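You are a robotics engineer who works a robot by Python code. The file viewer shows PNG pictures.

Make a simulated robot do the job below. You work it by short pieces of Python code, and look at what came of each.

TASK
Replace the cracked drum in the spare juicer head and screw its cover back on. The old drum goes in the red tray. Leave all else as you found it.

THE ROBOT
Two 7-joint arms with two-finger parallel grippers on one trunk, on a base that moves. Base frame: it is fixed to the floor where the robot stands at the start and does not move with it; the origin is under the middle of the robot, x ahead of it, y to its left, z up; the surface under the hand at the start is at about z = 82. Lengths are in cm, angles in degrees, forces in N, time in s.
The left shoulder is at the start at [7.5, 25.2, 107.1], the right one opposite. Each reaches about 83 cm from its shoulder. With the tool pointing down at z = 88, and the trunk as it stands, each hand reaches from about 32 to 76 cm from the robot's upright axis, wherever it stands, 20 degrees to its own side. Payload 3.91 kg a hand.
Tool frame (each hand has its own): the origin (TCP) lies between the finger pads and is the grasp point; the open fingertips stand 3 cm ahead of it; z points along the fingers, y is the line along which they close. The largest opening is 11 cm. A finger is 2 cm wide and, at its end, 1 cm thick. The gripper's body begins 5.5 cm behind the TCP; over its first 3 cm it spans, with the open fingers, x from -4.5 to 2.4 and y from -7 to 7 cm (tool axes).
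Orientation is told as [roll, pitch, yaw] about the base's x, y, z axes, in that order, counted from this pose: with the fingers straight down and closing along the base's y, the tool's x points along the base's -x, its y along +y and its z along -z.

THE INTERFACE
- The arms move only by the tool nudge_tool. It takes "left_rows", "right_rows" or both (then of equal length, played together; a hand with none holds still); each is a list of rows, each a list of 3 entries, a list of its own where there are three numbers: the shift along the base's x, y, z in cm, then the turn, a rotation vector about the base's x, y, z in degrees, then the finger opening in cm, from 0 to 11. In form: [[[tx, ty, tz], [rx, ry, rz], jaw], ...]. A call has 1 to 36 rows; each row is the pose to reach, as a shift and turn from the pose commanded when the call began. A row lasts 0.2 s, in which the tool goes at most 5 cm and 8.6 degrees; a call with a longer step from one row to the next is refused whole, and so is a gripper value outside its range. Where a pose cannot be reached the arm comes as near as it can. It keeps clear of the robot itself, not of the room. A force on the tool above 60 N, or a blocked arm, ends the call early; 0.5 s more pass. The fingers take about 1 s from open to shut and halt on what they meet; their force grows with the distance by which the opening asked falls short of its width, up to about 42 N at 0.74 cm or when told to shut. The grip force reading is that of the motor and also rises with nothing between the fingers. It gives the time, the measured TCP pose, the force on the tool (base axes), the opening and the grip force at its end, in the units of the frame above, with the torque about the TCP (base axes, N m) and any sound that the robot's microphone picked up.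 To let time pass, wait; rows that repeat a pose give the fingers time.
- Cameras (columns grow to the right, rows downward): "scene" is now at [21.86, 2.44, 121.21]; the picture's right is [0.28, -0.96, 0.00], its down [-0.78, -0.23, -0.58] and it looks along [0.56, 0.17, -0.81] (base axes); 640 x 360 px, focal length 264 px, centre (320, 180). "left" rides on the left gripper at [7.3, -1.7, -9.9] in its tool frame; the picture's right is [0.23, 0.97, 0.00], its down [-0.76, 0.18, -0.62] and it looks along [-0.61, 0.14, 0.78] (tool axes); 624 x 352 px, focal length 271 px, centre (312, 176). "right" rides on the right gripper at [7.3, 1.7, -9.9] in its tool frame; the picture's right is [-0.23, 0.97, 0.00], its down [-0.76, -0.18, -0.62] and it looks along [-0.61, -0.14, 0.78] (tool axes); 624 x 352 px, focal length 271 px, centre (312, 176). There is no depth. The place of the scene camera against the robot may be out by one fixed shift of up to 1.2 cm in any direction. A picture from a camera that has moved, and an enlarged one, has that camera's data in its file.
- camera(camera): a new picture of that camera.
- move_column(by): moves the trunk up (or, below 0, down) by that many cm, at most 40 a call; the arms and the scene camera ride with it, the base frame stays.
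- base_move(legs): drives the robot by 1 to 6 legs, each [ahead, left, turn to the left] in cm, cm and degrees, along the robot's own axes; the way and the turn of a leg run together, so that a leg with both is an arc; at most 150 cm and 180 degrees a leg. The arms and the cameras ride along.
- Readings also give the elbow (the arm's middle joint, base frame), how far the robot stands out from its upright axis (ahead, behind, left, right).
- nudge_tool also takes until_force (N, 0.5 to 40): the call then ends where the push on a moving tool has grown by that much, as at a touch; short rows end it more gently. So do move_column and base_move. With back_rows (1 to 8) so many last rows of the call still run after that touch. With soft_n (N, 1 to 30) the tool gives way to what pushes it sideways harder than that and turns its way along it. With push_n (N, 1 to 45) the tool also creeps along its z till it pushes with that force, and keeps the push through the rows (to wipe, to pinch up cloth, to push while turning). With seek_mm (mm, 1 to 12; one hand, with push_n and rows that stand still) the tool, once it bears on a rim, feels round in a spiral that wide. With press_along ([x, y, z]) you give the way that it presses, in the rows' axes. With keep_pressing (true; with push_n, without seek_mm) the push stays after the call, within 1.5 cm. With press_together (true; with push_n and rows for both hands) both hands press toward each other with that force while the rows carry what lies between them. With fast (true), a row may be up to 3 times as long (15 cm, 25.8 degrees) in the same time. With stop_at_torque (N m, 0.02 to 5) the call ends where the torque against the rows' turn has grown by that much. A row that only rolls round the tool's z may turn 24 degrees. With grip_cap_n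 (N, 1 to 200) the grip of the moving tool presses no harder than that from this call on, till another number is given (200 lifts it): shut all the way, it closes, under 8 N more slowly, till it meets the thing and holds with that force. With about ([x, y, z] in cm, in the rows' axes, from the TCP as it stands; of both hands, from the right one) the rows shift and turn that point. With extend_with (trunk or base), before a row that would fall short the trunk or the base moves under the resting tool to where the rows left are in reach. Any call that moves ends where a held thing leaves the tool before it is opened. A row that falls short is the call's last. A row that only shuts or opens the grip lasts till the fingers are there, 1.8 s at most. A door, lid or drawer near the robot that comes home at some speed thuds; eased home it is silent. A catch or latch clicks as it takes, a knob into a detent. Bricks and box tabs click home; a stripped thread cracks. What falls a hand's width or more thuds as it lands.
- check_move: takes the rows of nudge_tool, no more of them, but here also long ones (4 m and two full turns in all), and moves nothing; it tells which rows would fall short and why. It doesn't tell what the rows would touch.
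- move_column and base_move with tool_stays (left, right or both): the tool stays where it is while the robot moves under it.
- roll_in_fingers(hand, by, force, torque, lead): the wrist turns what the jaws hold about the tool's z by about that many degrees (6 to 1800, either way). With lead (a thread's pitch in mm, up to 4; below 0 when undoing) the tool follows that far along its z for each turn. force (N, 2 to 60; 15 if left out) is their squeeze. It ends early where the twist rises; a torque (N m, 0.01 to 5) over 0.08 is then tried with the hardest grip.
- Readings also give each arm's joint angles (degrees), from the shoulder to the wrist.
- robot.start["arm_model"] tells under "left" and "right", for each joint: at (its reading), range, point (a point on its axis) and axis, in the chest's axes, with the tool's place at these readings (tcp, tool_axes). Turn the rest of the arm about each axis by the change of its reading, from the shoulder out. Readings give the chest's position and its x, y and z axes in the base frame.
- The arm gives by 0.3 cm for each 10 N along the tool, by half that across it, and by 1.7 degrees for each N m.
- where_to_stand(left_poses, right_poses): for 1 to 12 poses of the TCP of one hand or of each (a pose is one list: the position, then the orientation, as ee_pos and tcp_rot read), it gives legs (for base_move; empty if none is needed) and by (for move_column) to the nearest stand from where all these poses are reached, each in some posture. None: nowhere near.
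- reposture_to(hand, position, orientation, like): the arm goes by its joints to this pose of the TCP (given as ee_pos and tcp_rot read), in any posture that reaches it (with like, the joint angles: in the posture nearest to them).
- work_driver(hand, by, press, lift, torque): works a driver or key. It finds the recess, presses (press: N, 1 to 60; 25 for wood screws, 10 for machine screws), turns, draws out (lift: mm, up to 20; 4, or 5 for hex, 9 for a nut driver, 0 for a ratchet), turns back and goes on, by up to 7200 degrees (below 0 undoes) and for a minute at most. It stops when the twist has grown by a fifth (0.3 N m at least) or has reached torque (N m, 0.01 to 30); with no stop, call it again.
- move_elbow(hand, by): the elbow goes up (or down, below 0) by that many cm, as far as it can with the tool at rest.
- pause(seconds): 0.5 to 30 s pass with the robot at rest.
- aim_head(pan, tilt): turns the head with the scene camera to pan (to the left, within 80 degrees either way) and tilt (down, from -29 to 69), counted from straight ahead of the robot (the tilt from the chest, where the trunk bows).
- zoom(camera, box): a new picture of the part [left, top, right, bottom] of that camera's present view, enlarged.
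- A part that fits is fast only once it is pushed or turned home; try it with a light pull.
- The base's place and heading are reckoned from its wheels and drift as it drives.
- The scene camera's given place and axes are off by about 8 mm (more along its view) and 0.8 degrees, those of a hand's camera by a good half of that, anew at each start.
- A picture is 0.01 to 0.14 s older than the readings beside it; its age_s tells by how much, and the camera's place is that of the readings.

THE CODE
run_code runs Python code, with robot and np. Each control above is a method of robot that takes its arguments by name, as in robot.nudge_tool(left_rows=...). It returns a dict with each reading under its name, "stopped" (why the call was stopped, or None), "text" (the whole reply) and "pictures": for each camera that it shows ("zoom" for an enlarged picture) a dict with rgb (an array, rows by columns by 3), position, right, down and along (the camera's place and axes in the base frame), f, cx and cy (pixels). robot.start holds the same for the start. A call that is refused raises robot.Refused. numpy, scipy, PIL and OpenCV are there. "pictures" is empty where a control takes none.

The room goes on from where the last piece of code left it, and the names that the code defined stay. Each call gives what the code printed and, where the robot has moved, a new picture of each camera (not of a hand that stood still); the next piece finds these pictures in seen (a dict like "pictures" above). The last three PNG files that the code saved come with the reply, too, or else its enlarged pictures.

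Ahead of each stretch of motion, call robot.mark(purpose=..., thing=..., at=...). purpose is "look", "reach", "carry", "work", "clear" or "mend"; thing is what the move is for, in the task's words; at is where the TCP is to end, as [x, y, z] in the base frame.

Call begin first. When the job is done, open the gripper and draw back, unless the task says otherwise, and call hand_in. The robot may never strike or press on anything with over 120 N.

Request:
begin()

```text
The code runs in /workdir/runs/start0.
time_s: 0.0
left_ee_pos: [47.48, 33.28, 109.75]
left_tcp_rot: [0.0, 0.0, 0.1]
left_contact_force: [-0.7, 0.1, 0.2]
left_ft_torque: [0.05, -0.05, 0.01]
left_finger_gap: 10.98
left_grasp_force: 0.0
left_joint angles: [0.7, 130.0, 47.0, 99.4, 124.4, -92.1, 36.2]
left_elbow: [21.2, 49.51, 126.12]
right_ee_pos: [47.79, -14.44, 112.11]
right_tcp_rot: [0.0, 0.0, 0.0]
right_contact_force: [0.3, 0.9, 1.2]
right_ft_torque: [0.0, 0.0, 0.01]
right_finger_gap: 10.99
right_grasp_force: 0.1
right_joint angles: [139.1, 30.0, -71.4, 94.2, -71.2, 115.2, -109.0]
right_elbow: [36.11, -39.64, 117.25]
trunk travel left (down, up): [-33.5, 17.9]
robot x, y, heading: [-0.27, -0.26, 0.3]
stands out: [52.6, 31.0, 57.3, 46.8]
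chest position: [5.81, -0.02, 108.19]
chest axes: [[0.851, 0.0, -0.5252], [0.0, 1.0, 0.0], [0.5252, 0.0, 0.851]]
head pan, tilt: [16.5, 54.2]
at 0 s; pictures: scene, right, left
```

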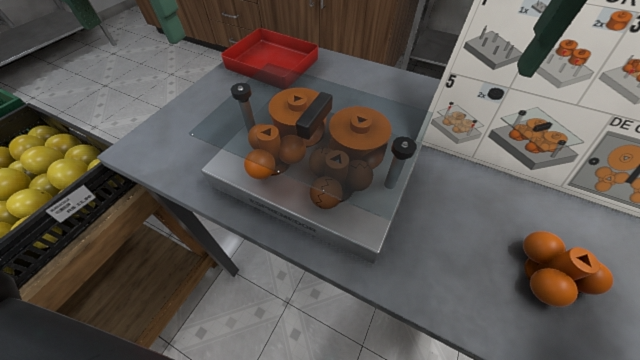

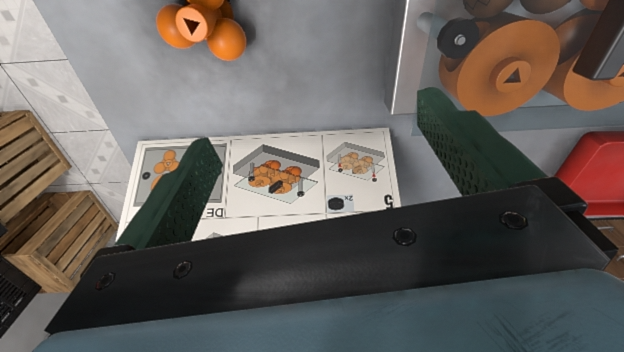

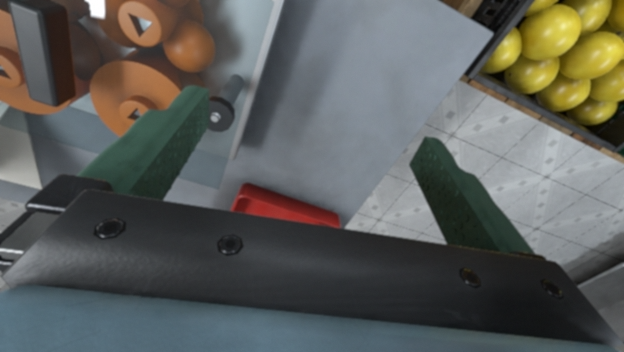

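```python
from PIL import Image
def save(p,name):
    Image.fromarray(np.asarray(p['rgb']).astype(np.uint8)).save(name)
S=robot.start['pictures']
for k,v in S.items(): print(k,{a:b for a,b in v.items() if a!='rgb'})
z=robot.zoom(camera='scene',box=[180,50,440,260]); save(z['pictures']['zoom'],'a.png')
print({a:b for a,b in z['pictures']['zoom'].items() if a!='rgb'}, z['pictures']['zoom']['rgb'].shape)
z=robot.zoom(camera='scene',box=[420,0,640,220]); save(z['pictures']['zoom'],'b.png')
z=robot.zoom(camera='right',box=[110,110,410,250]); save(z['pictures']['zoom'],'c.png')
print(robot.start['arm_model'])
```

```text
scene {'position': array([ 21.86,   2.44, 121.21]), 'right': array([ 0.2845, -0.9587,  0.    ]), 'down': array([-0.778 , -0.2309, -0.5843]), 'along': array([ 0.5601,  0.1662, -0.8115]), 'f': 263.8, 'cx': 320.0, 'cy': 180.0, 'age_s': 0.05}
right {'position': array([ 40.51, -12.67, 121.91]), 'right': array([0.2285, 0.9735, 0.0016]), 'down': array([ 0.7608, -0.1796,  0.6236]), 'along': array([ 0.6074, -0.1413, -0.7818]), 'f': 271.2, 'cx': 312.0, 'cy': 176.0, 'age_s': 0.052}
left {'position': array([ 40.12,  31.49, 119.61]), 'right': array([-2.273e-01,  9.738e-01, -2.000e-04]), 'down': array([0.7612, 0.1778, 0.6237]), 'along': array([ 0.6073,  0.1416, -0.7817]), 'f': 271.2, 'cx': 312.0, 'cy': 176.0, 'age_s': 0.042}
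{'position': array([ 21.86,   2.44, 121.21]), 'right': array([ 0.2845, -0.9587,  0.    ]), 'down': array([-0.778 , -0.2309, -0.5843]), 'along': array([ 0.5601,  0.1662, -0.8115]), 'f': 452.2, 'cx': 337.1, 'cy': 222.9, 'age_s': 0.05} (360, 640, 3)
{'left': {'at': [0.66, 130.04, 47.0, 99.37, 124.39, -92.09, 36.16], 'range': [[-66.0, 170.0], [-23.0, 147.0], [-147.0, 147.0], [2.0, 144.0], [-164.0, 164.0], [-115.0, 115.0], [-172.0, 172.0]], 'point': [[2.0, 18.2, 0.0], [2.0, 25.2, 0.0], [1.93, 32.84, 6.42], [3.78, 49.27, 23.11], [10.65, 45.52, 29.77], [24.6, 33.22, 39.28], [27.5, 33.22, 34.6]], 'axis': [[0.0, -1.0, 0.0], [0.9999, 0.0, 0.0114], [0.0074, -0.7656, -0.6432], [0.7372, 0.4388, -0.5138], [-0.6678, 0.5888, -0.4554], [-0.5011, -0.808, -0.3098], [-0.5257, -0.0002, 0.8507]], 'slides': [False, False, False, False, False, False, False], 'tcp': [34.59, 33.22, 23.12], 'tool_axes': [[-0.8507, -0.0011, -0.5257], [-0.0011, 1.0, -0.0004], [0.5257, 0.0002, -0.8507]]}, 'right': {'at': [139.09, 29.97, -71.44, 94.21, -71.22, 115.16, -109.02], 'range': [[-66.0, 170.0], [-23.0, 147.0], [-147.0, 147.0], [2.0, 144.0], [-164.0, 164.0], [-115.0, 115.0], [-172.0, 172.0]], 'point': [[2.0, -18.2, 0.0], [2.0, -25.2, 0.0], [7.66, -30.19, 6.54], [21.09, -39.36, 23.49], [23.07, -32.26, 30.65], [23.65, -14.39, 41.45], [26.54, -14.39, 36.77]], 'axis': [[0.0, -1.0, 0.0], [0.7558, 0.0, -0.6548], [0.5672, -0.4996, 0.6547], [-0.8206, -0.2757, 0.5006], [0.0277, 0.8557, 0.5168], [-0.8046, 0.3259, -0.4965], [0.5251, 0.0, -0.851]], 'slides': [False, False, False, False, False, False, False], 'tcp': [33.63, -14.39, 25.28], 'tool_axes': [[-0.851, 0.0, -0.5251], [0.0, 1.0, 0.0], [0.5251, 0.0, -0.851]]}}
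at 0 s; pictures: a.png, b.png, c.png
```

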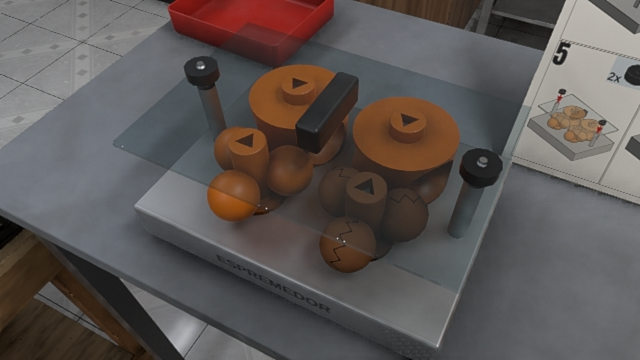

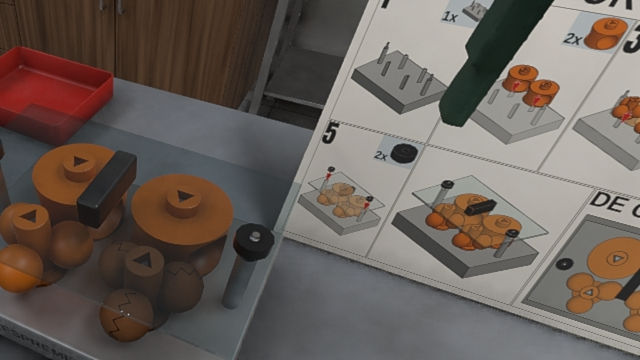

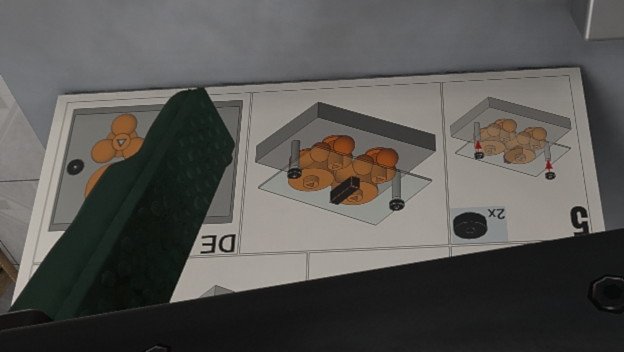

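```python
Z={}
def zoom(cam,box,name):
    z=robot.zoom(camera=cam,box=box)['pictures']['zoom']; save(z,name+'.png'); Z[name]=z; return z
zoom('scene',[270,90,430,220],'s0_a')
zoom('scene',[210,70,350,190],'s0_b')
zoom('scene',[490,215,640,320],'s0_c')
zoom('scene',[180,50,440,260],'s0_d')
zoom('scene',[210,20,330,95],'s0_tray')
zoom('right',[400,0,624,140],'r0_a')
zoom('right',[130,0,290,90],'r0_b')
zoom('left',[0,0,290,170],'l0_a')
robot.mark(purpose='look',thing='guide sheet',at=robot.start['right_ee_pos'])
r=robot.aim_head(pan=-22,tilt=33)
print(r['text'])
S1=r['pictures'].get('scene')
```

```text
time_s: 1.4
left_ee_pos: [47.48, 33.28, 109.75]
left_tcp_rot: [0.0, 0.0, 0.1]
left_contact_force: [0.0, 0.4, -0.2]
left_ft_torque: [-0.01, -0.04, -0.02]
left_finger_gap: 10.98
left_grasp_force: 0.1
left_joint angles: [0.7, 130.0, 47.0, 99.4, 124.4, -92.1, 36.2]
left_elbow: [21.2, 49.51, 126.12]
right_ee_pos: [47.79, -14.44, 112.11]
right_tcp_rot: [0.0, 0.0, 0.0]
right_contact_force: [0.4, -0.1, 0.5]
right_ft_torque: [0.01, 0.01, -0.03]
right_finger_gap: 10.99
right_grasp_force: 0.2
right_joint angles: [139.1, 30.0, -71.4, 94.2, -71.2, 115.2, -109.0]
right_elbow: [36.11, -39.64, 117.25]
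trunk travel left (down, up): [-33.5, 17.9]
robot x, y, heading: [-0.27, -0.26, 0.3]
stands out: [52.6, 31.0, 57.3, 46.8]
chest position: [5.81, -0.02, 108.19]
chest axes: [[0.851, 0.0, -0.5252], [0.0, 1.0, 0.0], [0.5252, 0.0, 0.851]]
head pan, tilt: [-22.1, 32.9]
at 1 s; pictures: scene, r0_a.png, r0_b.png, l0_a.png
```

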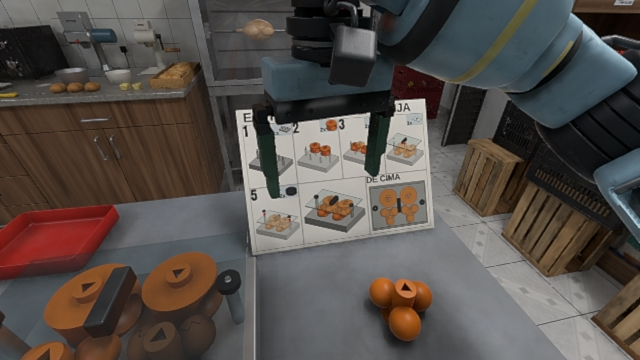

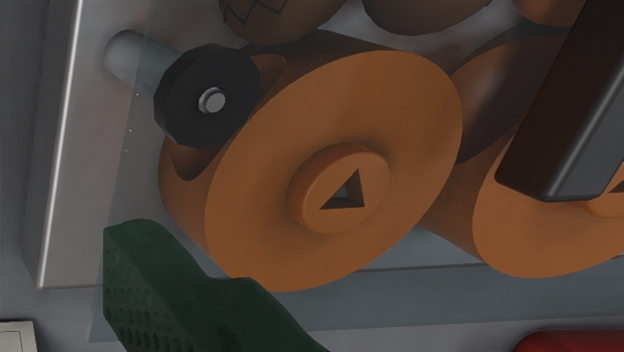

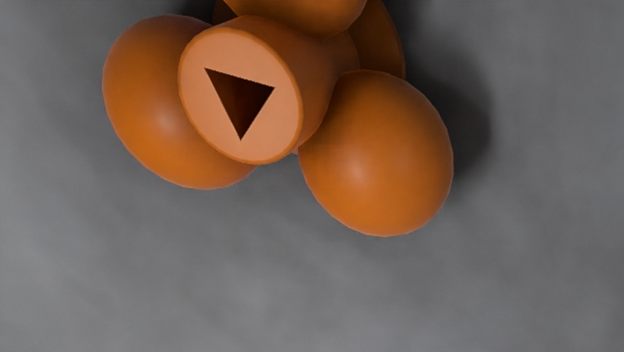

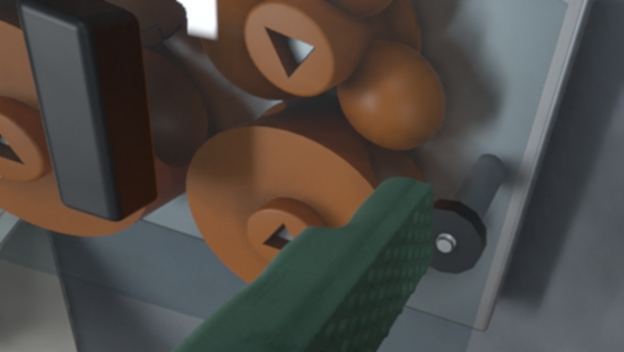

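```python
S1=seen['scene']
zoom('scene',[235,95,440,255],'s1_a')
zoom('scene',[330,105,435,180],'s1_b')
zoom('scene',[355,172,440,238],'s1_c')
```

```text
at 1 s; pictures: s1_a.png, s1_b.png, s1_c.png
```

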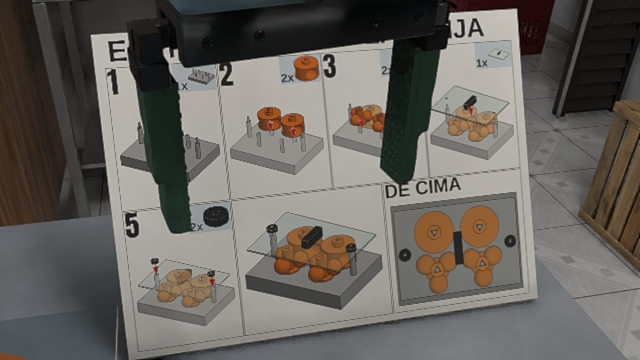

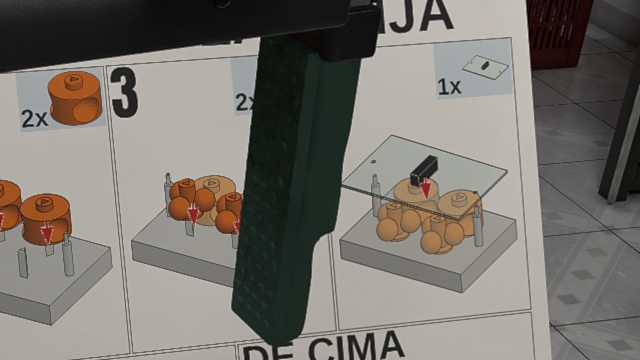

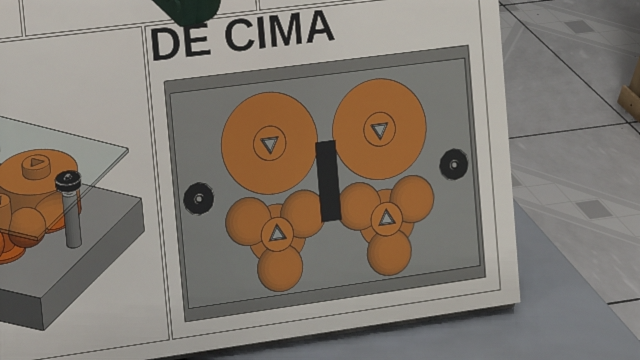

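View /workdir/runs/start0/s0_a.png

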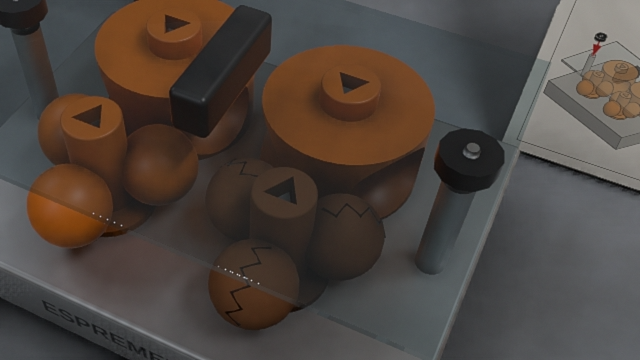

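View /workdir/runs/start0/s0_b.png

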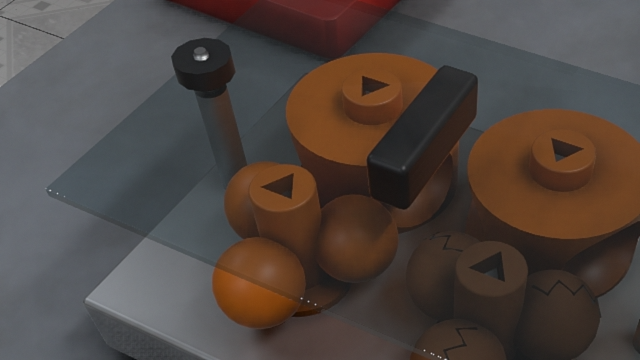

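View /workdir/runs/start0/s0_c.png

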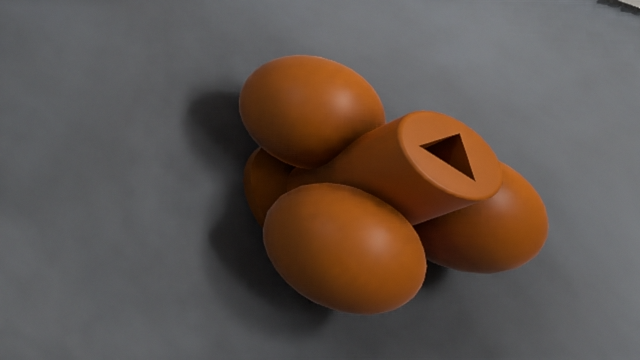

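```python
np.set_printoptions(precision=2,suppress=True)
def ray(p,u,v):
    d=np.array(p['along'])+np.array(p['right'])*(u-p['cx'])/p['f']+np.array(p['down'])*(v-p['cy'])/p['f']
    return np.array(p['position'],float),d/np.linalg.norm(d)
def onz(p,u,v,z):
    o,d=ray(p,u,v); return o+d*(z-o[2])/d[2]
def tri(*obs):
    A=np.zeros((3,3));b=np.zeros(3);R=[]
    for p,u,v in obs:
        o,d=ray(p,u,v);M=np.eye(3)-np.outer(d,d);A+=M;b+=M@o;R.append((o,M))
    x=np.linalg.solve(A,b)
    return x,np.array([np.linalg.norm(M@(x-o)) for o,M in R])
def proj(p,X):
    d=np.array(X,float)-p['position']
    return np.array([p['cx']+p['f']*(d@p['right'])/(d@p['along']),p['cy']+p['f']*(d@p['down'])/(d@p['along'])])
print('R stud',tri((Z['s0_a'],471,149),(Z['r0_a'],214,101)))
print('L stud',tri((Z['s0_b'],200,51),(Z['l0_a'],444,243)))
print('bigR tri',tri((Z['s0_a'],343,94),(Z['r0_a'],358,168)),tri((Z['s0_a'],341,71),(Z['r0_a'],364,207)),tri((Z['s0_a'],368,82),(Z['r0_a'],319,210)))
print('smallL',tri((Z['s0_b'],293,174),(Z['l0_a'],289,78)),tri((Z['s0_b'],261,187),(Z['l0_a'],314,46)),tri((Z['s0_b'],292,198),(Z['l0_a'],265,26)))
print('new',tri((Z['s0_c'],460,133),(Z['r0_b'],241,140)),tri((Z['s0_c'],419,145),(Z['r0_b'],275,88)),tri((Z['s0_c'],475,181),(Z['r0_b'],204,67)))
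zoom('scene',[190,250,270,330],'s1_d')
zoom('scene',[360,265,450,350],'s1_e')
zoom('scene',[30,240,250,360],'s1_f')
```

```text
R stud (array([48.82, -1.24, 95.49]), array([0.28, 0.28]))
L stud (array([53.63, 25.14, 95.69]), array([0.17, 0.17]))
bigR tri (array([53.52,  5.74, 93.15]), array([0.3, 0.3])) (array([55.19,  6.23, 93.33]), array([0.31, 0.31])) (array([55.04,  4.59, 93.04]), array([0.31, 0.31]))
smallL (array([48.62, 18.04, 93.28]), array([0.22, 0.22])) (array([47.17, 19.2 , 93.32]), array([0.14, 0.14])) (array([46.86, 17.39, 93.36]), array([0.14, 0.14]))
new (array([ 44.  , -27.91,  87.08]), array([0.12, 0.12])) (array([ 42.99, -26.24,  87.13]), array([0.11, 0.11])) (array([ 42.06, -27.96,  87.09]), array([0.08, 0.08]))
at 1 s; pictures: s1_d.png, s1_e.png, s1_f.png
```

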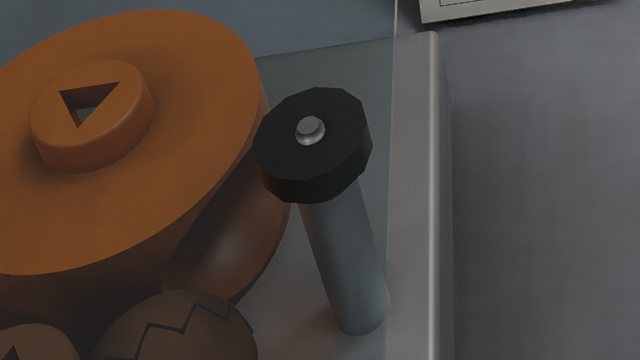

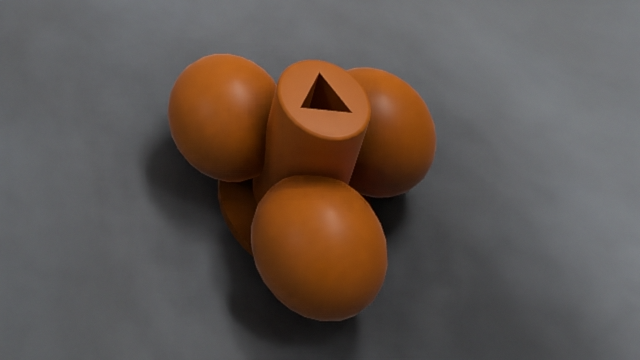

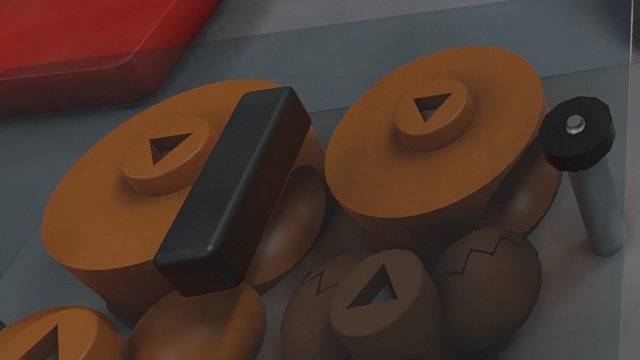

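```python
import cv2
zoom('right',[360,90,460,150],'r0_c')
zoom('left',[430,0,560,90],'l0_b')
zoom('left',[210,160,360,245],'l0_c')
print('sheet BL',tri((S['scene'],421,141),(S['right'],389,128)),tri((Z['s1_d'],421,22),(S['right'],389,128)))
print('sheet BR',tri((Z['s1_a'],537,299),(S['right'],136,141)))
print('table corner',tri((S['scene'],97,157),(S['left'],493,32)))
print('base corner',tri((Z['s1_d'],434,33),(Z['r0_a'],42,286)))
def topdown(p,z,x0=20,x1=100,y0=-50,y1=65,s=8):
    xs=x1-np.arange(int((x1-x0)*s))/s; ys=y1-np.arange(int((y1-y0)*s))/s
    X,Y=np.meshgrid(xs,ys,indexing='ij')
    D=np.stack([X,Y,np.full_like(X,z)],-1)-p['position']
    a=D@p['along']
    u=p['cx']+p['f']*(D@p['right'])/a; v=p['cy']+p['f']*(D@p['down'])/a
    u[a<=0]=-1
    return cv2.remap(np.asarray(p['rgb']).astype(np.uint8),(u-.5).astype(np.float32),(v-.5).astype(np.float32),cv2.INTER_CUBIC)
def grid(im,x0=20,x1=100,y0=-50,y1=65,s=8,step=10):
    im=im.copy()
    for x in np.arange(np.ceil(x0/step)*step,x1,step):
        r=int(round((x1-x)*s)); cv2.line(im,(0,r),(im.shape[1],r),(0,255,255),1); cv2.putText(im,'%g'%x,(2,r-2),0,.4,(255,255,0),1)
    for y in np.arange(np.ceil(y0/step)*step,y1,step):
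        c=int(round((y1-y)*s)); cv2.line(im,(c,0),(c,im.shape[0]),(0,255,255),1); cv2.putText(im,'%g'%y,(c+2,12),0,.4,(255,255,0),1)
    return im
a=topdown(S['scene'],80.5); b=topdown(S1,80.5)
m=(a.sum(-1)==0); a[m]=b[m]
Image.fromarray(grid(a)).save('map.png')
```

```text
sheet BL (array([63.15, -5.91, 83.58]), array([0.55, 0.55])) (array([65.46, -5.05, 80.28]), array([0.2, 0.2]))
sheet BR (array([ 58.78, -50.07,  78.23]), array([0.42, 0.42]))
table corner (array([42.15, 55.46, 80.98]), array([0.32, 0.32]))
base corner (array([60.39, -5.31, 84.87]), array([0.25, 0.25]))
at 1 s; pictures: l0_b.png, l0_c.png, map.png
```

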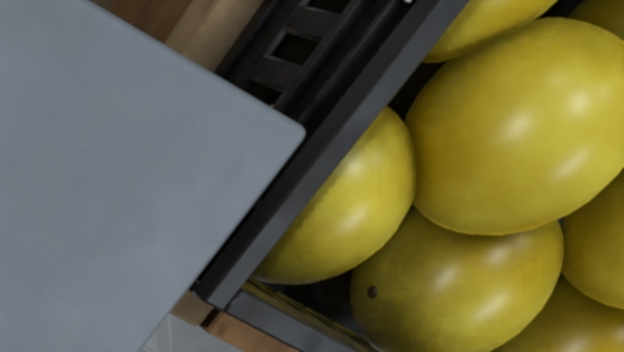

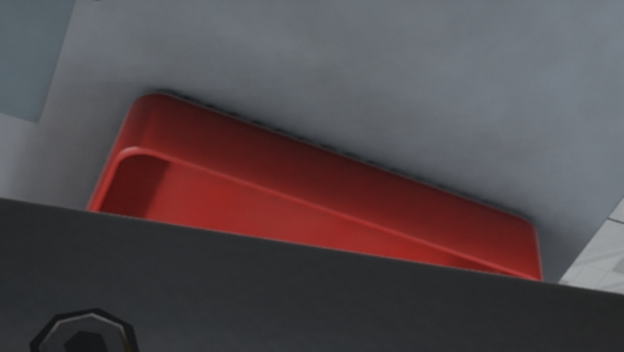

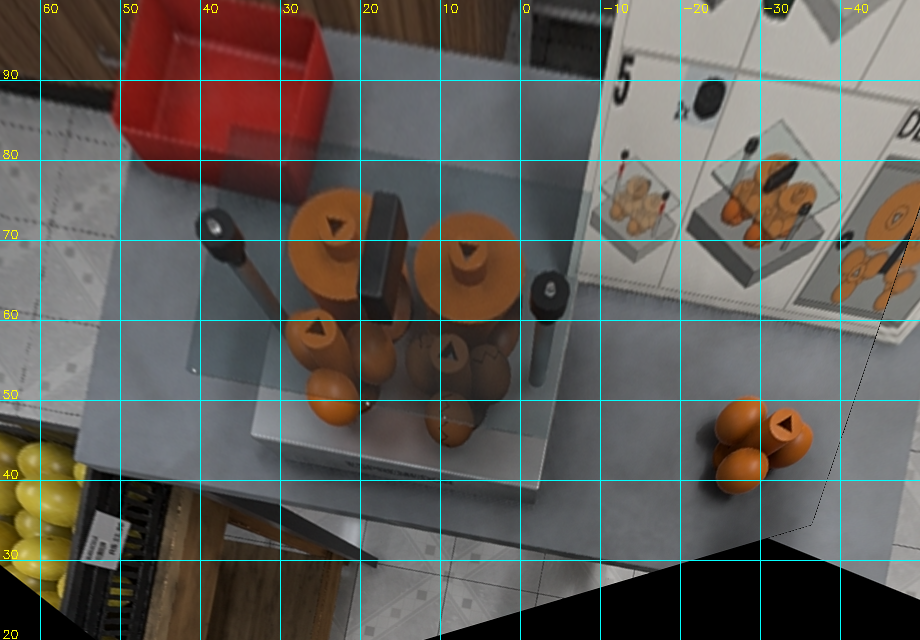

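```python
kw=dict(x0=35,x1=70,y0=-10,y1=35,s=20)
Image.fromarray(grid(topdown(Z['s0_d'],94.0,**kw),step=5,**kw)).save('m1.png')
Image.fromarray(grid(topdown(S['left'],94.0,**kw),step=5,**kw)).save('m2.png')
Image.fromarray(grid(topdown(S['right'],94.0,**kw),step=5,**kw)).save('m3.png')
```

```text
at 1 s; pictures: m1.png, m2.png, m3.png
```

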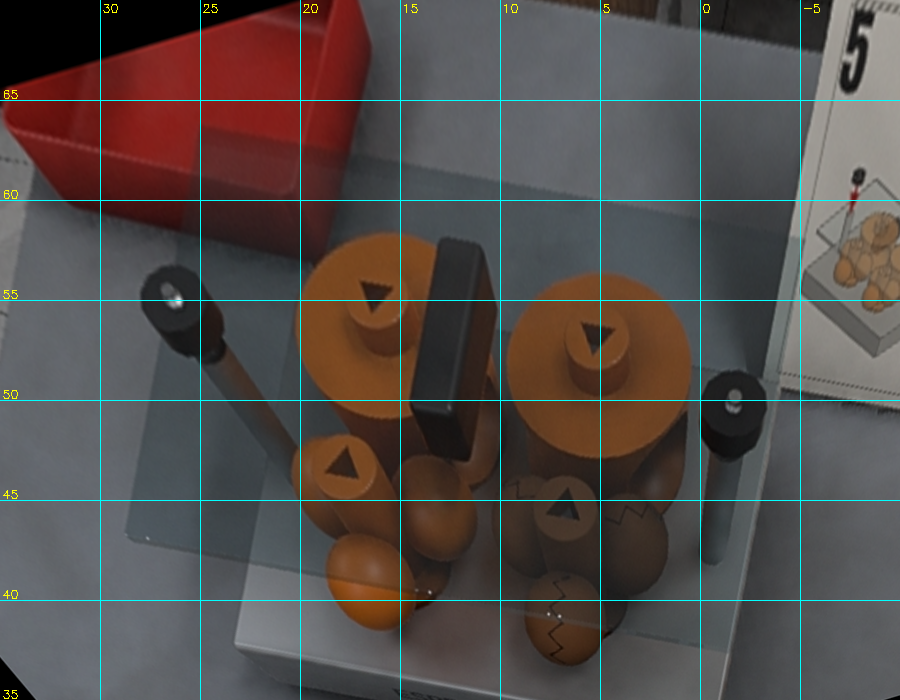

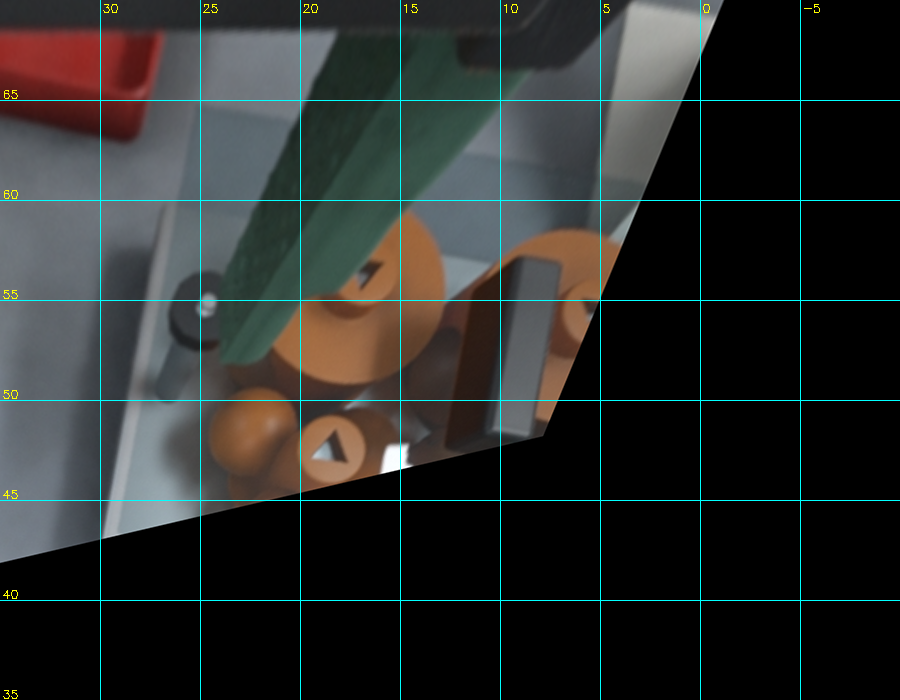

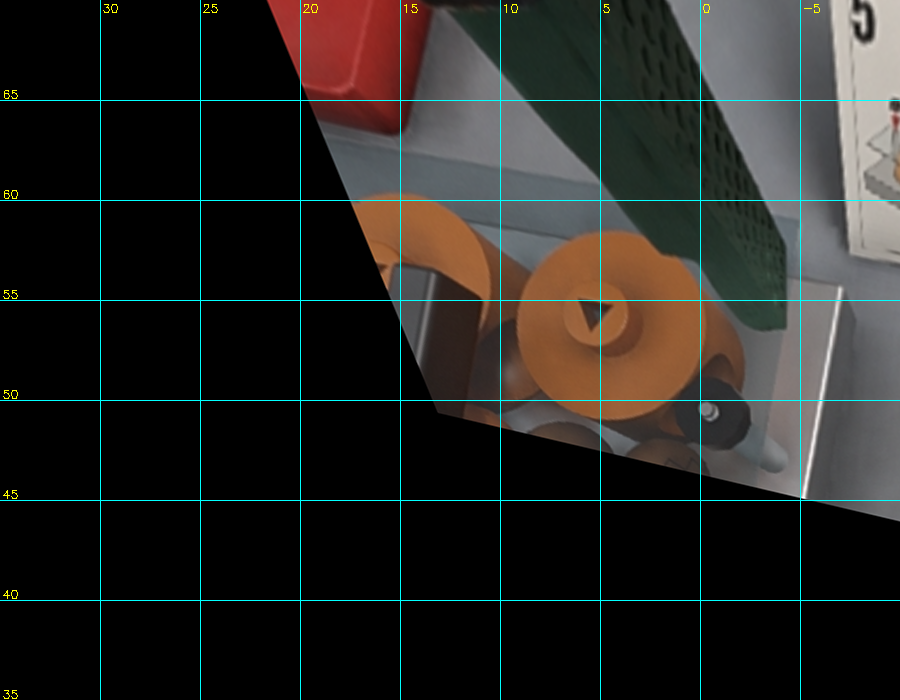

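```python
save(Z['s0_tray'],'t.png')
for pose in ([82,35,91,0,0,0],[82,35,91,0,-20,0],[82,35,91,0,-30,0],[80,34,91,0,-40,10],[80,34,90,0,-50,10]):
    try:
        r=robot.where_to_stand(left_poses=[pose]); print(pose,r['text'])
    except Exception as e: print(e)
```

```text
[82, 35, 91, 0, 0, 0] legs: [[22.5, 7.5, 0.0]]
by: 0.0
[82, 35, 91, 0, -20, 0] legs: [[22.5, 0.0, 0.0]]
by: 0.0
[82, 35, 91, 0, -30, 0] legs: [[15.0, 0.0, 0.0]]
by: 0.0
[80, 34, 91, 0, -40, 10] legs: [[15.0, 0.0, 0.0]]
by: 0.0
[80, 34, 90, 0, -50, 10] legs: [[7.5, 0.0, 0.0]]
by: 0.0
at 1 s; pictures: scene, t.png
```

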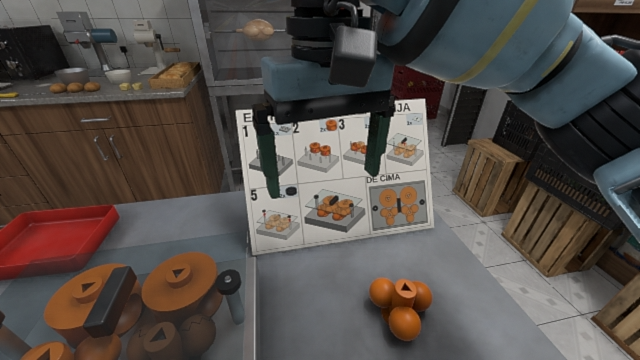

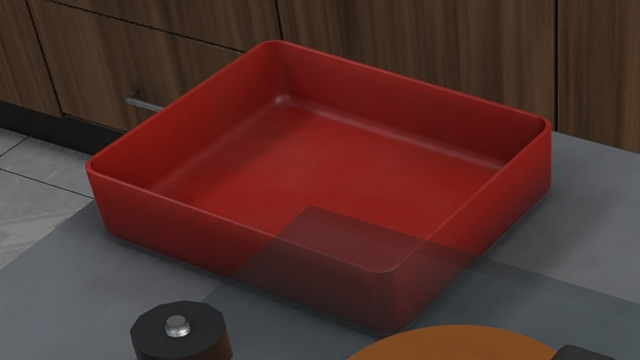

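```python
T=Z['s0_tray']
print(tri((T,383,272),(Z['l0_c'],126,150)),tri((T,87,166),(Z['l0_c'],540,278)))
print(tri((T,387,337),(Z['l0_c'],147,93)),tri((T,108,233),(Z['l0_c'],534,222)))
for uv in [(383,272),(87,166),(274,40),(551,122)]: print(onz(T,*uv,85))
from scipy.spatial.transform import Rotation as Rot
def chk(**k):
    try: print(robot.check_move(**k)['text'])
    except Exception as e: print('ERR',e)
L0=np.array(robot.start['left_ee_pos'])
for P,rv in [([80,35,91],[0,0,0]),([80,35,91],[0,-30,0]),([80,35,91],[0,-45,0]),([80,35,91],[0,-60,0])]:
    print(P,rv); chk(left_rows=[[list(np.array(P)-L0),rv,11]])
```

```text
(array([73.77, 26.78, 84.97]), array([0.36, 0.36])) (array([78.59, 46.09, 84.47]), array([0.01, 0.01]))
(array([73.71, 26.96, 81.26]), array([0.39, 0.39])) (array([78.97, 46.3 , 80.36]), array([0.1, 0.1]))
[73.14 26.72 85.  ]
[77.74 45.46 85.  ]
[93.67 41.69 85.  ]
[89.21 22.95 85.  ]
[80, 35, 91] [0, 0, 0]
left hand would fall short: row 1 (row 1: joint 2 at its end (1 is at the shoulder); short by 16.1 cm and 0.0 degrees; no clear posture reaches the last pose from here; it does with the base 20.0 cm ahead and 0.0 to the left; with extend_with the robot looks for a place from which the rows are in reach)
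[80, 35, 91] [0, -30, 0]
left hand would fall short: row 1 (row 1: joint 2 at its end (1 is at the shoulder); short by 5.3 cm and 4.0 degrees; another posture of the arm reaches the last pose; with extend_with the robot looks for a place from which the rows are in reach)
[80, 35, 91] [0, -45, 0]
every row is in reach
[80, 35, 91] [0, -60, 0]
every row is in reach
at 1 s; pictures: scene
```

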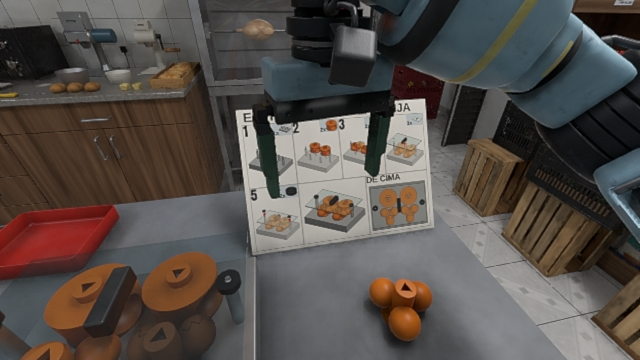

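```python
from scipy.ndimage import map_coordinates, gaussian_filter
from scipy.optimize import least_squares
CAL={'scene':np.zeros(6),'left':np.zeros(6),'right':np.zeros(6)}
SIZE={'scene':(640,360),'left':(624,352),'right':(624,352)}
def corr(p,cam,c=None):
    c=CAL[cam] if c is None else c
    R=np.stack([p['right'],p['down'],p['along']],1).astype(float)
    U,_,Vt=np.linalg.svd(R);R=U@Vt
    q=dict(p);q['position']=np.array(p['position'])+R@c[:3]
    R2=R@Rot.from_rotvec(np.radians(c[3:])).as_matrix()
    q['right'],q['down'],q['along']=R2.T
    return q
def full(cam): return robot.camera(camera=cam)['pictures'][cam]
def zoom_at(cam,X,k=6,p=None):
    p=p or full(cam);W,H=SIZE[cam]
    q=corr(p,cam)
    if (np.array(X)-q['position'])@q['along']<=0: return None
    u,v=proj(q,X)
    if not(0<u<W and 0<v<H): return None
    w=W/k;h=H/k
    l=int(np.clip(u-w/2,0,W-w));t=int(np.clip(v-h/2,0,H-h))
    return robot.zoom(camera=cam,box=[l,t,int(l+w),int(t+h)])['pictures']['zoom']
def samp(g,P): return map_coordinates(g,[P[...,1]-.5,P[...,0]-.5],order=1,mode='nearest')
def fit_tri(z,C,rng=45):
    rgb=np.asarray(z['rgb']).astype(float)
    g=gaussian_filter(rgb[...,0]-0.7*rgb[...,2],1.0)
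    C=np.array(C,float)
    def edges(C):
        E=[]
        for i in range(3):
            a,b=C[i],C[(i+1)%3];n=np.array([(b-a)[1],-(b-a)[0]]);n/=np.linalg.norm(n)
            if n@(a-C.mean(0))<0:n=-n
            E.append((a+np.linspace(.15,.85,25)[:,None]*(b-a),n))
        return E
    sh=np.stack(np.meshgrid(np.arange(-rng,rng+1,1.5),np.arange(-rng,rng+1,1.5)),-1).reshape(-1,2)
    sc=[ (samp(g,P[None]+sh[:,None]+3*n)-samp(g,P[None]+sh[:,None]-3*n)).mean(1) for P,n in edges(C)]
    sc=np.min(sc,0)+.3*np.mean(sc,0);C=C+sh[np.argmax(sc)]
    for w in (6,3):
        Ls=[];res=[]
        for P,n in edges(C):
            ts=np.arange(-w,w+.01,.2);Q=P[:,None]+ts[None,:,None]*n
            d=samp(g,Q+.7*n)-samp(g,Q-.7*n)
            wt=np.clip(d-.6*d.max(1,keepdims=True),0,None)+1e-9
            pts=P+((wt*ts).sum(1)/wt.sum(1))[:,None]*n
            vx,vy,x0,y0=cv2.fitLine(pts.astype(np.float32),cv2.DIST_HUBER,0,.01,.01).ravel()
            l=np.array([vy,-vx,-(vy*x0-vx*y0)]);Ls.append(l);res.append(np.median(abs(pts@l[:2]+l[2])))
        C=np.array([(lambda h:h[:2]/h[2])(np.cross(Ls[i-1],Ls[i])) for i in range(3)])
    return C,sc.max(),max(res)
def tricorners(t):
    x,y,z,a,r=t
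    return np.array([[x+r*np.cos(np.radians(a+120*i)),y+r*np.sin(np.radians(a+120*i)),z] for i in range(3)])
TR={'bigR':[54.6,5.5,93.2,170,1.1],'bigL':[56.5,16.6,93.2,170,1.1],'smL':[47.55,18.2,93.3,-10,1.1],'old':[45.5,7.1,93.3,-10,1.1],'new':[43.0,-27.4,87.1,-29,1.1]}
OBS=[]
def tile(ims,name,cols=4):
    while len(ims)%cols and len(ims)>cols: ims.append(np.zeros_like(ims[0]))
    rows=[np.hstack(ims[i:i+cols]) for i in range(0,len(ims),cols)]
    Image.fromarray(np.vstack(rows)).save(name)
def crop(im,c,h=120):
    im=cv2.copyMakeBorder(im,h,h,h,h,cv2.BORDER_CONSTANT);x,y=np.clip(np.round(c).astype(int),0,[im.shape[1]-2*h,im.shape[0]-2*h])
    return im[y:y+2*h,x:x+2*h].copy()
def obs_tris(cam,names,tag,k=6,rng=45):
    p=full(cam);out=[];ims=[]
    for n in names:
        X=tricorners(TR[n]);z=zoom_at(cam,X.mean(0),k,p)
        if z is None: continue
        C0=np.array([proj(corr(z,cam),x) for x in X])
        try: C,s,res=fit_tri(z,C0,rng)
        except Exception as e: print(n,'fail');continue
        if not np.isfinite(C).all(): continue
        im=np.asarray(z['rgb']).astype(np.uint8).copy()
        for c in C: cv2.circle(im,tuple(int(round(np.clip(a-.5,-1e3,1e3))) for a in c),2,(0,255,0),-1)
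        im=crop(im,C.mean(0));cv2.putText(im,f'{cam} {n}',(3,14),0,.5,(255,255,0),1);ims.append(im)
        print(tag,cam,n,'score %.1f res %.2f'%(s,res),'shift',(C-C0).mean(0))
        out.append(dict(cam=cam,name=n,tag=tag,p=z,C=C,s=s,res=res))
    return out,ims
o1,i1=obs_tris('scene',['new','bigR','bigL','old'],'s1',rng=70)
robot.mark(purpose='look',thing='juicer head',at=robot.start['right_ee_pos'])
r=robot.aim_head(pan=17,tilt=46)
o2,i2=obs_tris('scene',['bigR','bigL','old','smL'],'s2',rng=70)
o3,i3=obs_tris('right',['new','bigR'],'r0')
o4,i4=obs_tris('left',['smL'],'l0')
tile(i1+i2+i3+i4,'t.png')
```

```text
s1 scene new score 99.1 res 0.11 shift [-12.86  16.25]
s1 scene bigR score 75.8 res 0.04 shift [-4.95 19.82]
s1 scene bigL score 71.9 res 0.04 shift [-23.62  17.56]
s1 scene old score 31.9 res 0.04 shift [-6.11 19.87]
s2 scene bigR score 76.2 res 0.04 shift [ 2.95 13.72]
s2 scene bigL score 79.4 res 0.07 shift [-5.98  5.03]
s2 scene old score 32.5 res 0.06 shift [ 3.42 11.25]
s2 scene smL score 66.9 res 0.05 shift [-6.32  5.47]
r0 right new score 92.9 res 0.05 shift [7.63 3.12]
r0 right bigR score 68.2 res 0.07 shift [17.35  7.9 ]
l0 left smL score 54.7 res 0.22 shift [-7.01 12.59]
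at 3 s; pictures: scene, t.png
```

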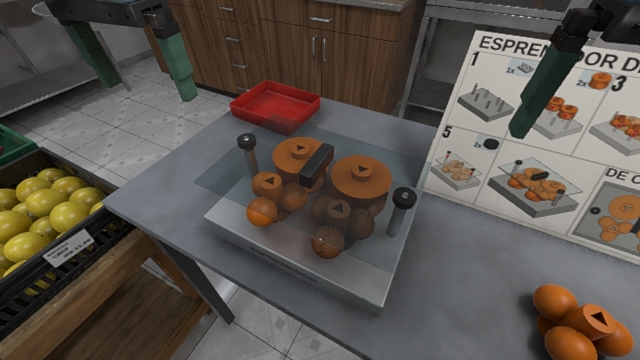

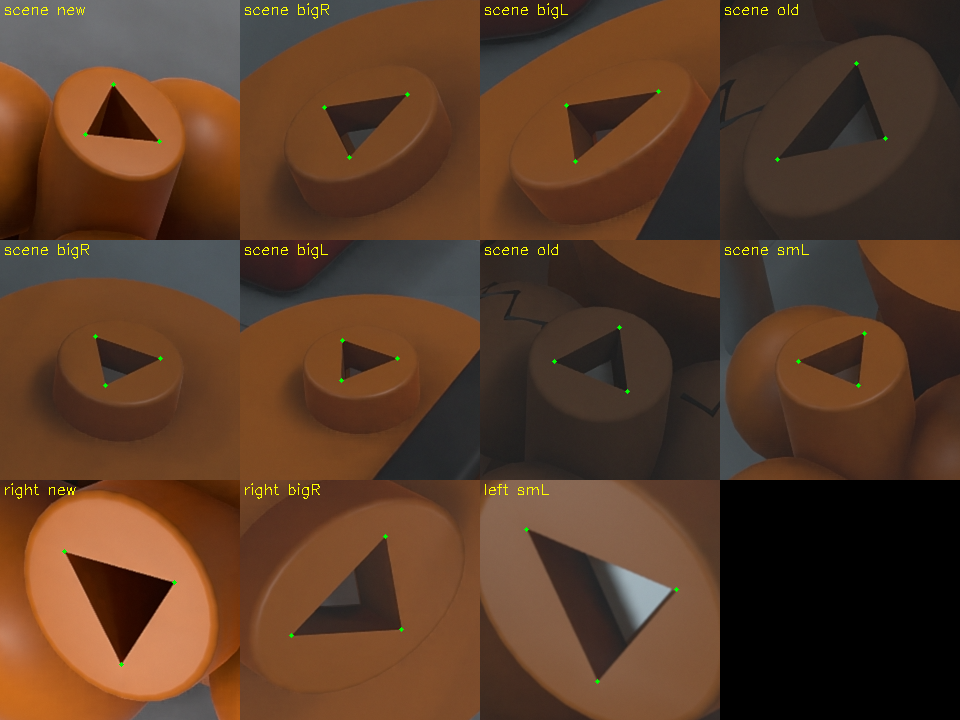

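```python
OBS+=o1+o2+o3+o4
PT={'studR':[48.8,-1.2,95.6],'studL':[53.6,25.1,95.6]}
def view_pts(lst,name,k=6,h=60,sc=3):
    ims=[];out=[]
    for cam,X in lst:
        z=zoom_at(cam,X,k)
        if z is None: print(cam,'not in view'); out.append(None); continue
        c=np.round(proj(corr(z,cam),X))
        im=cv2.resize(crop(np.asarray(z['rgb']).astype(np.uint8),c,h),None,fx=sc,fy=sc,interpolation=cv2.INTER_CUBIC)
        q=dict(z);q['f']=z['f']*sc;q['cx']=(z['cx']-c[0]+h)*sc;q['cy']=(z['cy']-c[1]+h)*sc;q['rgb']=im
        out.append(q);ims.append((255*(im/255.)**.7).astype(np.uint8))
    tile(ims,name,2);return out
V=view_pts([('scene',PT['studR']),('right',PT['studR']),('scene',PT['studL']),('left',PT['studL'])],'t.png')

AM=robot.start['arm_model']
ST=dict(robot.start)
def fk(h,q,st=None,pts=False):
    st=st or ST;m=AM[h];R=np.eye(3);t=np.zeros(3);P=[];A=[]
    for i in range(7):
        p=np.array(m['point'][i]);a=np.array(m['axis'][i]);a=a/np.linalg.norm(a)
        P.append(R@p+t);A.append(R@a)
        Ri=Rot.from_rotvec(a*np.radians(q[i]-m['at'][i])).as_matrix()
        t=t+R@(p-Ri@p);R=R@Ri
    C=np.array(st['chest axes']).T;c=np.array(st['chest position'])
    pos=c+C@(R@np.array(m['tcp'])+t);Rt=C@R@np.array(m['tool_axes']).T
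    if pts: return pos,Rt,[c+C@p for p in P],[C@a for a in A]
    return pos,Rt
R0=np.diag([-1.,1,-1])
def Rof(rpy): return Rot.from_euler('xyz',rpy,degrees=True).as_matrix()@R0
for h in ('left','right'): print(fk(h,ST[h+'_joint angles']))
print(ST.keys())
```

```text
(array([ 47.37,  33.21, 109.71]), array([[-1., -0.,  0.],
       [-0.,  1., -0.],
       [-0., -0., -1.]]))
(array([ 47.7 , -14.44, 112.07]), array([[-1.,  0., -0.],
       [ 0.,  1.,  0.],
       [ 0.,  0., -1.]]))
dict_keys(['stopped', 'text', 'time_s', 'left_ee_pos', 'left_tcp_rot', 'left_contact_force', 'left_ft_torque', 'left_finger_gap', 'left_grasp_force', 'left_joint angles', 'left_elbow', 'right_ee_pos', 'right_tcp_rot', 'right_contact_force', 'right_ft_torque', 'right_finger_gap', 'right_grasp_force', 'right_joint angles', 'right_elbow', 'trunk travel left (down, up)', 'robot x, y, heading', 'stands out', 'chest position', 'chest axes', 'head pan, tilt', 'pictures', 'arm_model'])
at 3 s; pictures: t.png
```

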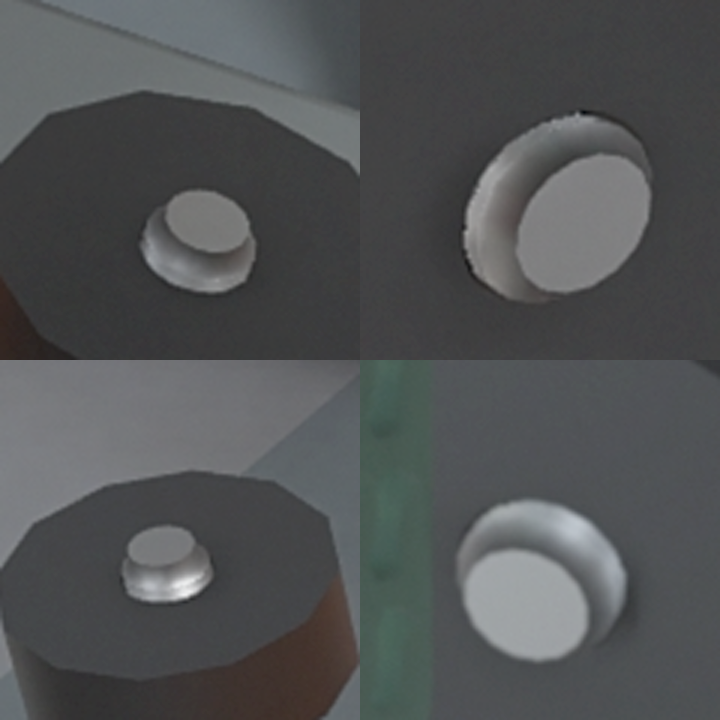

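```python
def addpt(cam,name,p,u,v,tag,sig=.25): OBS.append(dict(cam=cam,name=name,tag=tag,p=p,C=np.array([[u,v]],float),sig=sig))
addpt('scene','studR',V[0],208,221,'s2');addpt('right','studR',V[1],224,223,'r0');addpt('scene','studL',V[2],161,185,'s2');addpt('left','studL',V[3],166,244,'l0')
def BA(verbose=True):
    cams=list(CAL);tn=[n for n in TR if any(o['name']==n for o in OBS)];pn=[n for n in PT if any(o['name']==n for o in OBS)]
    tags=sorted({(o['cam'],o['tag']) for o in OBS})
    x0=np.concatenate([CAL[c] for c in cams]+[TR[n][:4] for n in tn]+[PT[n] for n in pn]+[[TR['bigR'][4]]]+[np.zeros(6*len(tags))])
    def un(x):
        i=0;c={};t={};p={}
        for k in cams: c[k]=x[i:i+6];i+=6
        for k in tn: t[k]=list(x[i:i+4]);i+=4
        for k in pn: p[k]=x[i:i+3];i+=3
        for k in tn: t[k].append(x[i])
        i+=1;d={k:x[i+6*j:i+6*j+6] for j,k in enumerate(tags)}
        return c,t,p,d
    def res(x,show=False):
        c,t,p,d=un(x);r=[]
        for o in OBS:
            q=corr(o['p'],o['cam'],c[o['cam']]+d[(o['cam'],o['tag'])])
            X=tricorners(t[o['name']]) if o['name'] in t else [p[o['name']]]
            e=(np.array([proj(q,a) for a in X])-o['C'])*270/q['f']
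            if show and abs(e).max()>.35: print(o['tag'],o['cam'],o['name'],e.ravel())
            r.append(e.ravel()/o.get('sig',.15))
        for k in cams: r.append(c[k]/(np.array([.6,.6,.9,.6,.6,.6]) if k=='scene' else np.array([.3,.3,.45,.3,.3,.3])))
        for k in tags: r.append(d[k]/np.array([.02,.02,.02,.04,.04,.04])/(4 if k[0]=='scene' else 1))
        for k in tn: r.append((np.array(t[k][:3])-TR[k][:3])/20)
        for k in pn: r.append((p[k]-PT[k])/20)
        r.append([(p['studR'][2]-p['studL'][2])/.02,(t['bigR'][2]-t['bigL'][2])/.02,(t['old'][2]-t['smL'][2])/.02,(t['old'][2]-t['bigL'][2])/.1])
        return np.concatenate(r)
    s=least_squares(res,x0,loss='soft_l1',f_scale=2)
    c,t,p,d=un(s.x);sd=un(np.sqrt(np.diag(np.linalg.inv(s.jac.T@s.jac))))
    if verbose: res(s.x,True)
    CAL.update(c);TR.update(t);PT.update(p);global DV;DV=d
    if verbose:
        print('cost',s.cost)
        for k in c: print(k,c[k],'+-',sd[0][k])
        for k in t: print(k,np.array(t[k]),'+-',np.array(sd[1][k]))
        for k in p: print(k,p[k],'+-',sd[2][k])
BA()
Rr0=np.array(robot.start['right_ee_pos'])
for h,P,O in (('left',PT['studL'],L0),('right',PT['studR'],Rr0)):
    d=list(np.array([P[0],P[1],97.3])-O)
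    for sgn in (1,-1):
        print(h,sgn);chk(**{h+'_rows':[[d,[0,0,sgn*a],5] for a in range(0,300,30)]})
```

```text
cost 5.130237286147852
scene [-0.27 -0.71 -0.22  0.11 -0.01 -0.29] +- [0.19 0.25 0.25 0.25 0.24 0.22]
left [ 0.03 -0.06  0.45  0.07  0.11  0.06] +- [0.26 0.23 0.35 0.28 0.29 0.23]
right [ 0.16 -0.15 -0.11  0.03  0.06  0.24] +- [0.23 0.23 0.31 0.26 0.22 0.22]
bigR [ 54.45   5.72  93.83 169.76   1.09] +- [0.34 0.2  0.43 0.41 0.01]
bigL [ 56.51  17.1   93.83 169.81   1.09] +- [0.36 0.23 0.43 0.54 0.01]
smL [47.65 18.69 93.83 -9.89  1.09] +- [0.29 0.23 0.42 0.42 0.01]
old [ 45.59   7.31  93.83 -10.24   1.09] +- [0.27 0.19 0.42 0.46 0.01]
new [ 42.79 -26.28  88.7  -28.26   1.09] +- [0.27 0.36 0.5  0.45 0.01]
studR [48.7  -1.05 96.39] +- [0.29 0.2  0.41]
studL [53.48 25.48 96.39] +- [0.34 0.26 0.41]
left 1
left hand would fall short: row 6, 7, 8, 9, 10 (row 6: joint 2, 7 at its end (1 is at the shoulder); short by 0.3 cm and 16.0 degrees; another posture of the arm reaches the last pose; with extend_with the robot looks for a place from which the rows are in reach)
left -1
left hand would fall short: row 9, 10 (row 9: joint 7 at its end (1 is at the shoulder); short by 0.1 cm and 16.0 degrees; another posture of the arm reaches the last pose; with extend_with the robot looks for a place from which the rows are in reach)
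right 1
right hand would fall short: row 4, 5, 6, 7, 8, 9, 10 (row 4: joint 7 at its end (1 is at the shoulder); short by 0.0 cm and 18.0 degrees; another posture of the arm reaches the last pose; with extend_with the robot looks for a place from which the rows are in reach)
right -1
every row is in reach
at 3 s; pictures: scene
```

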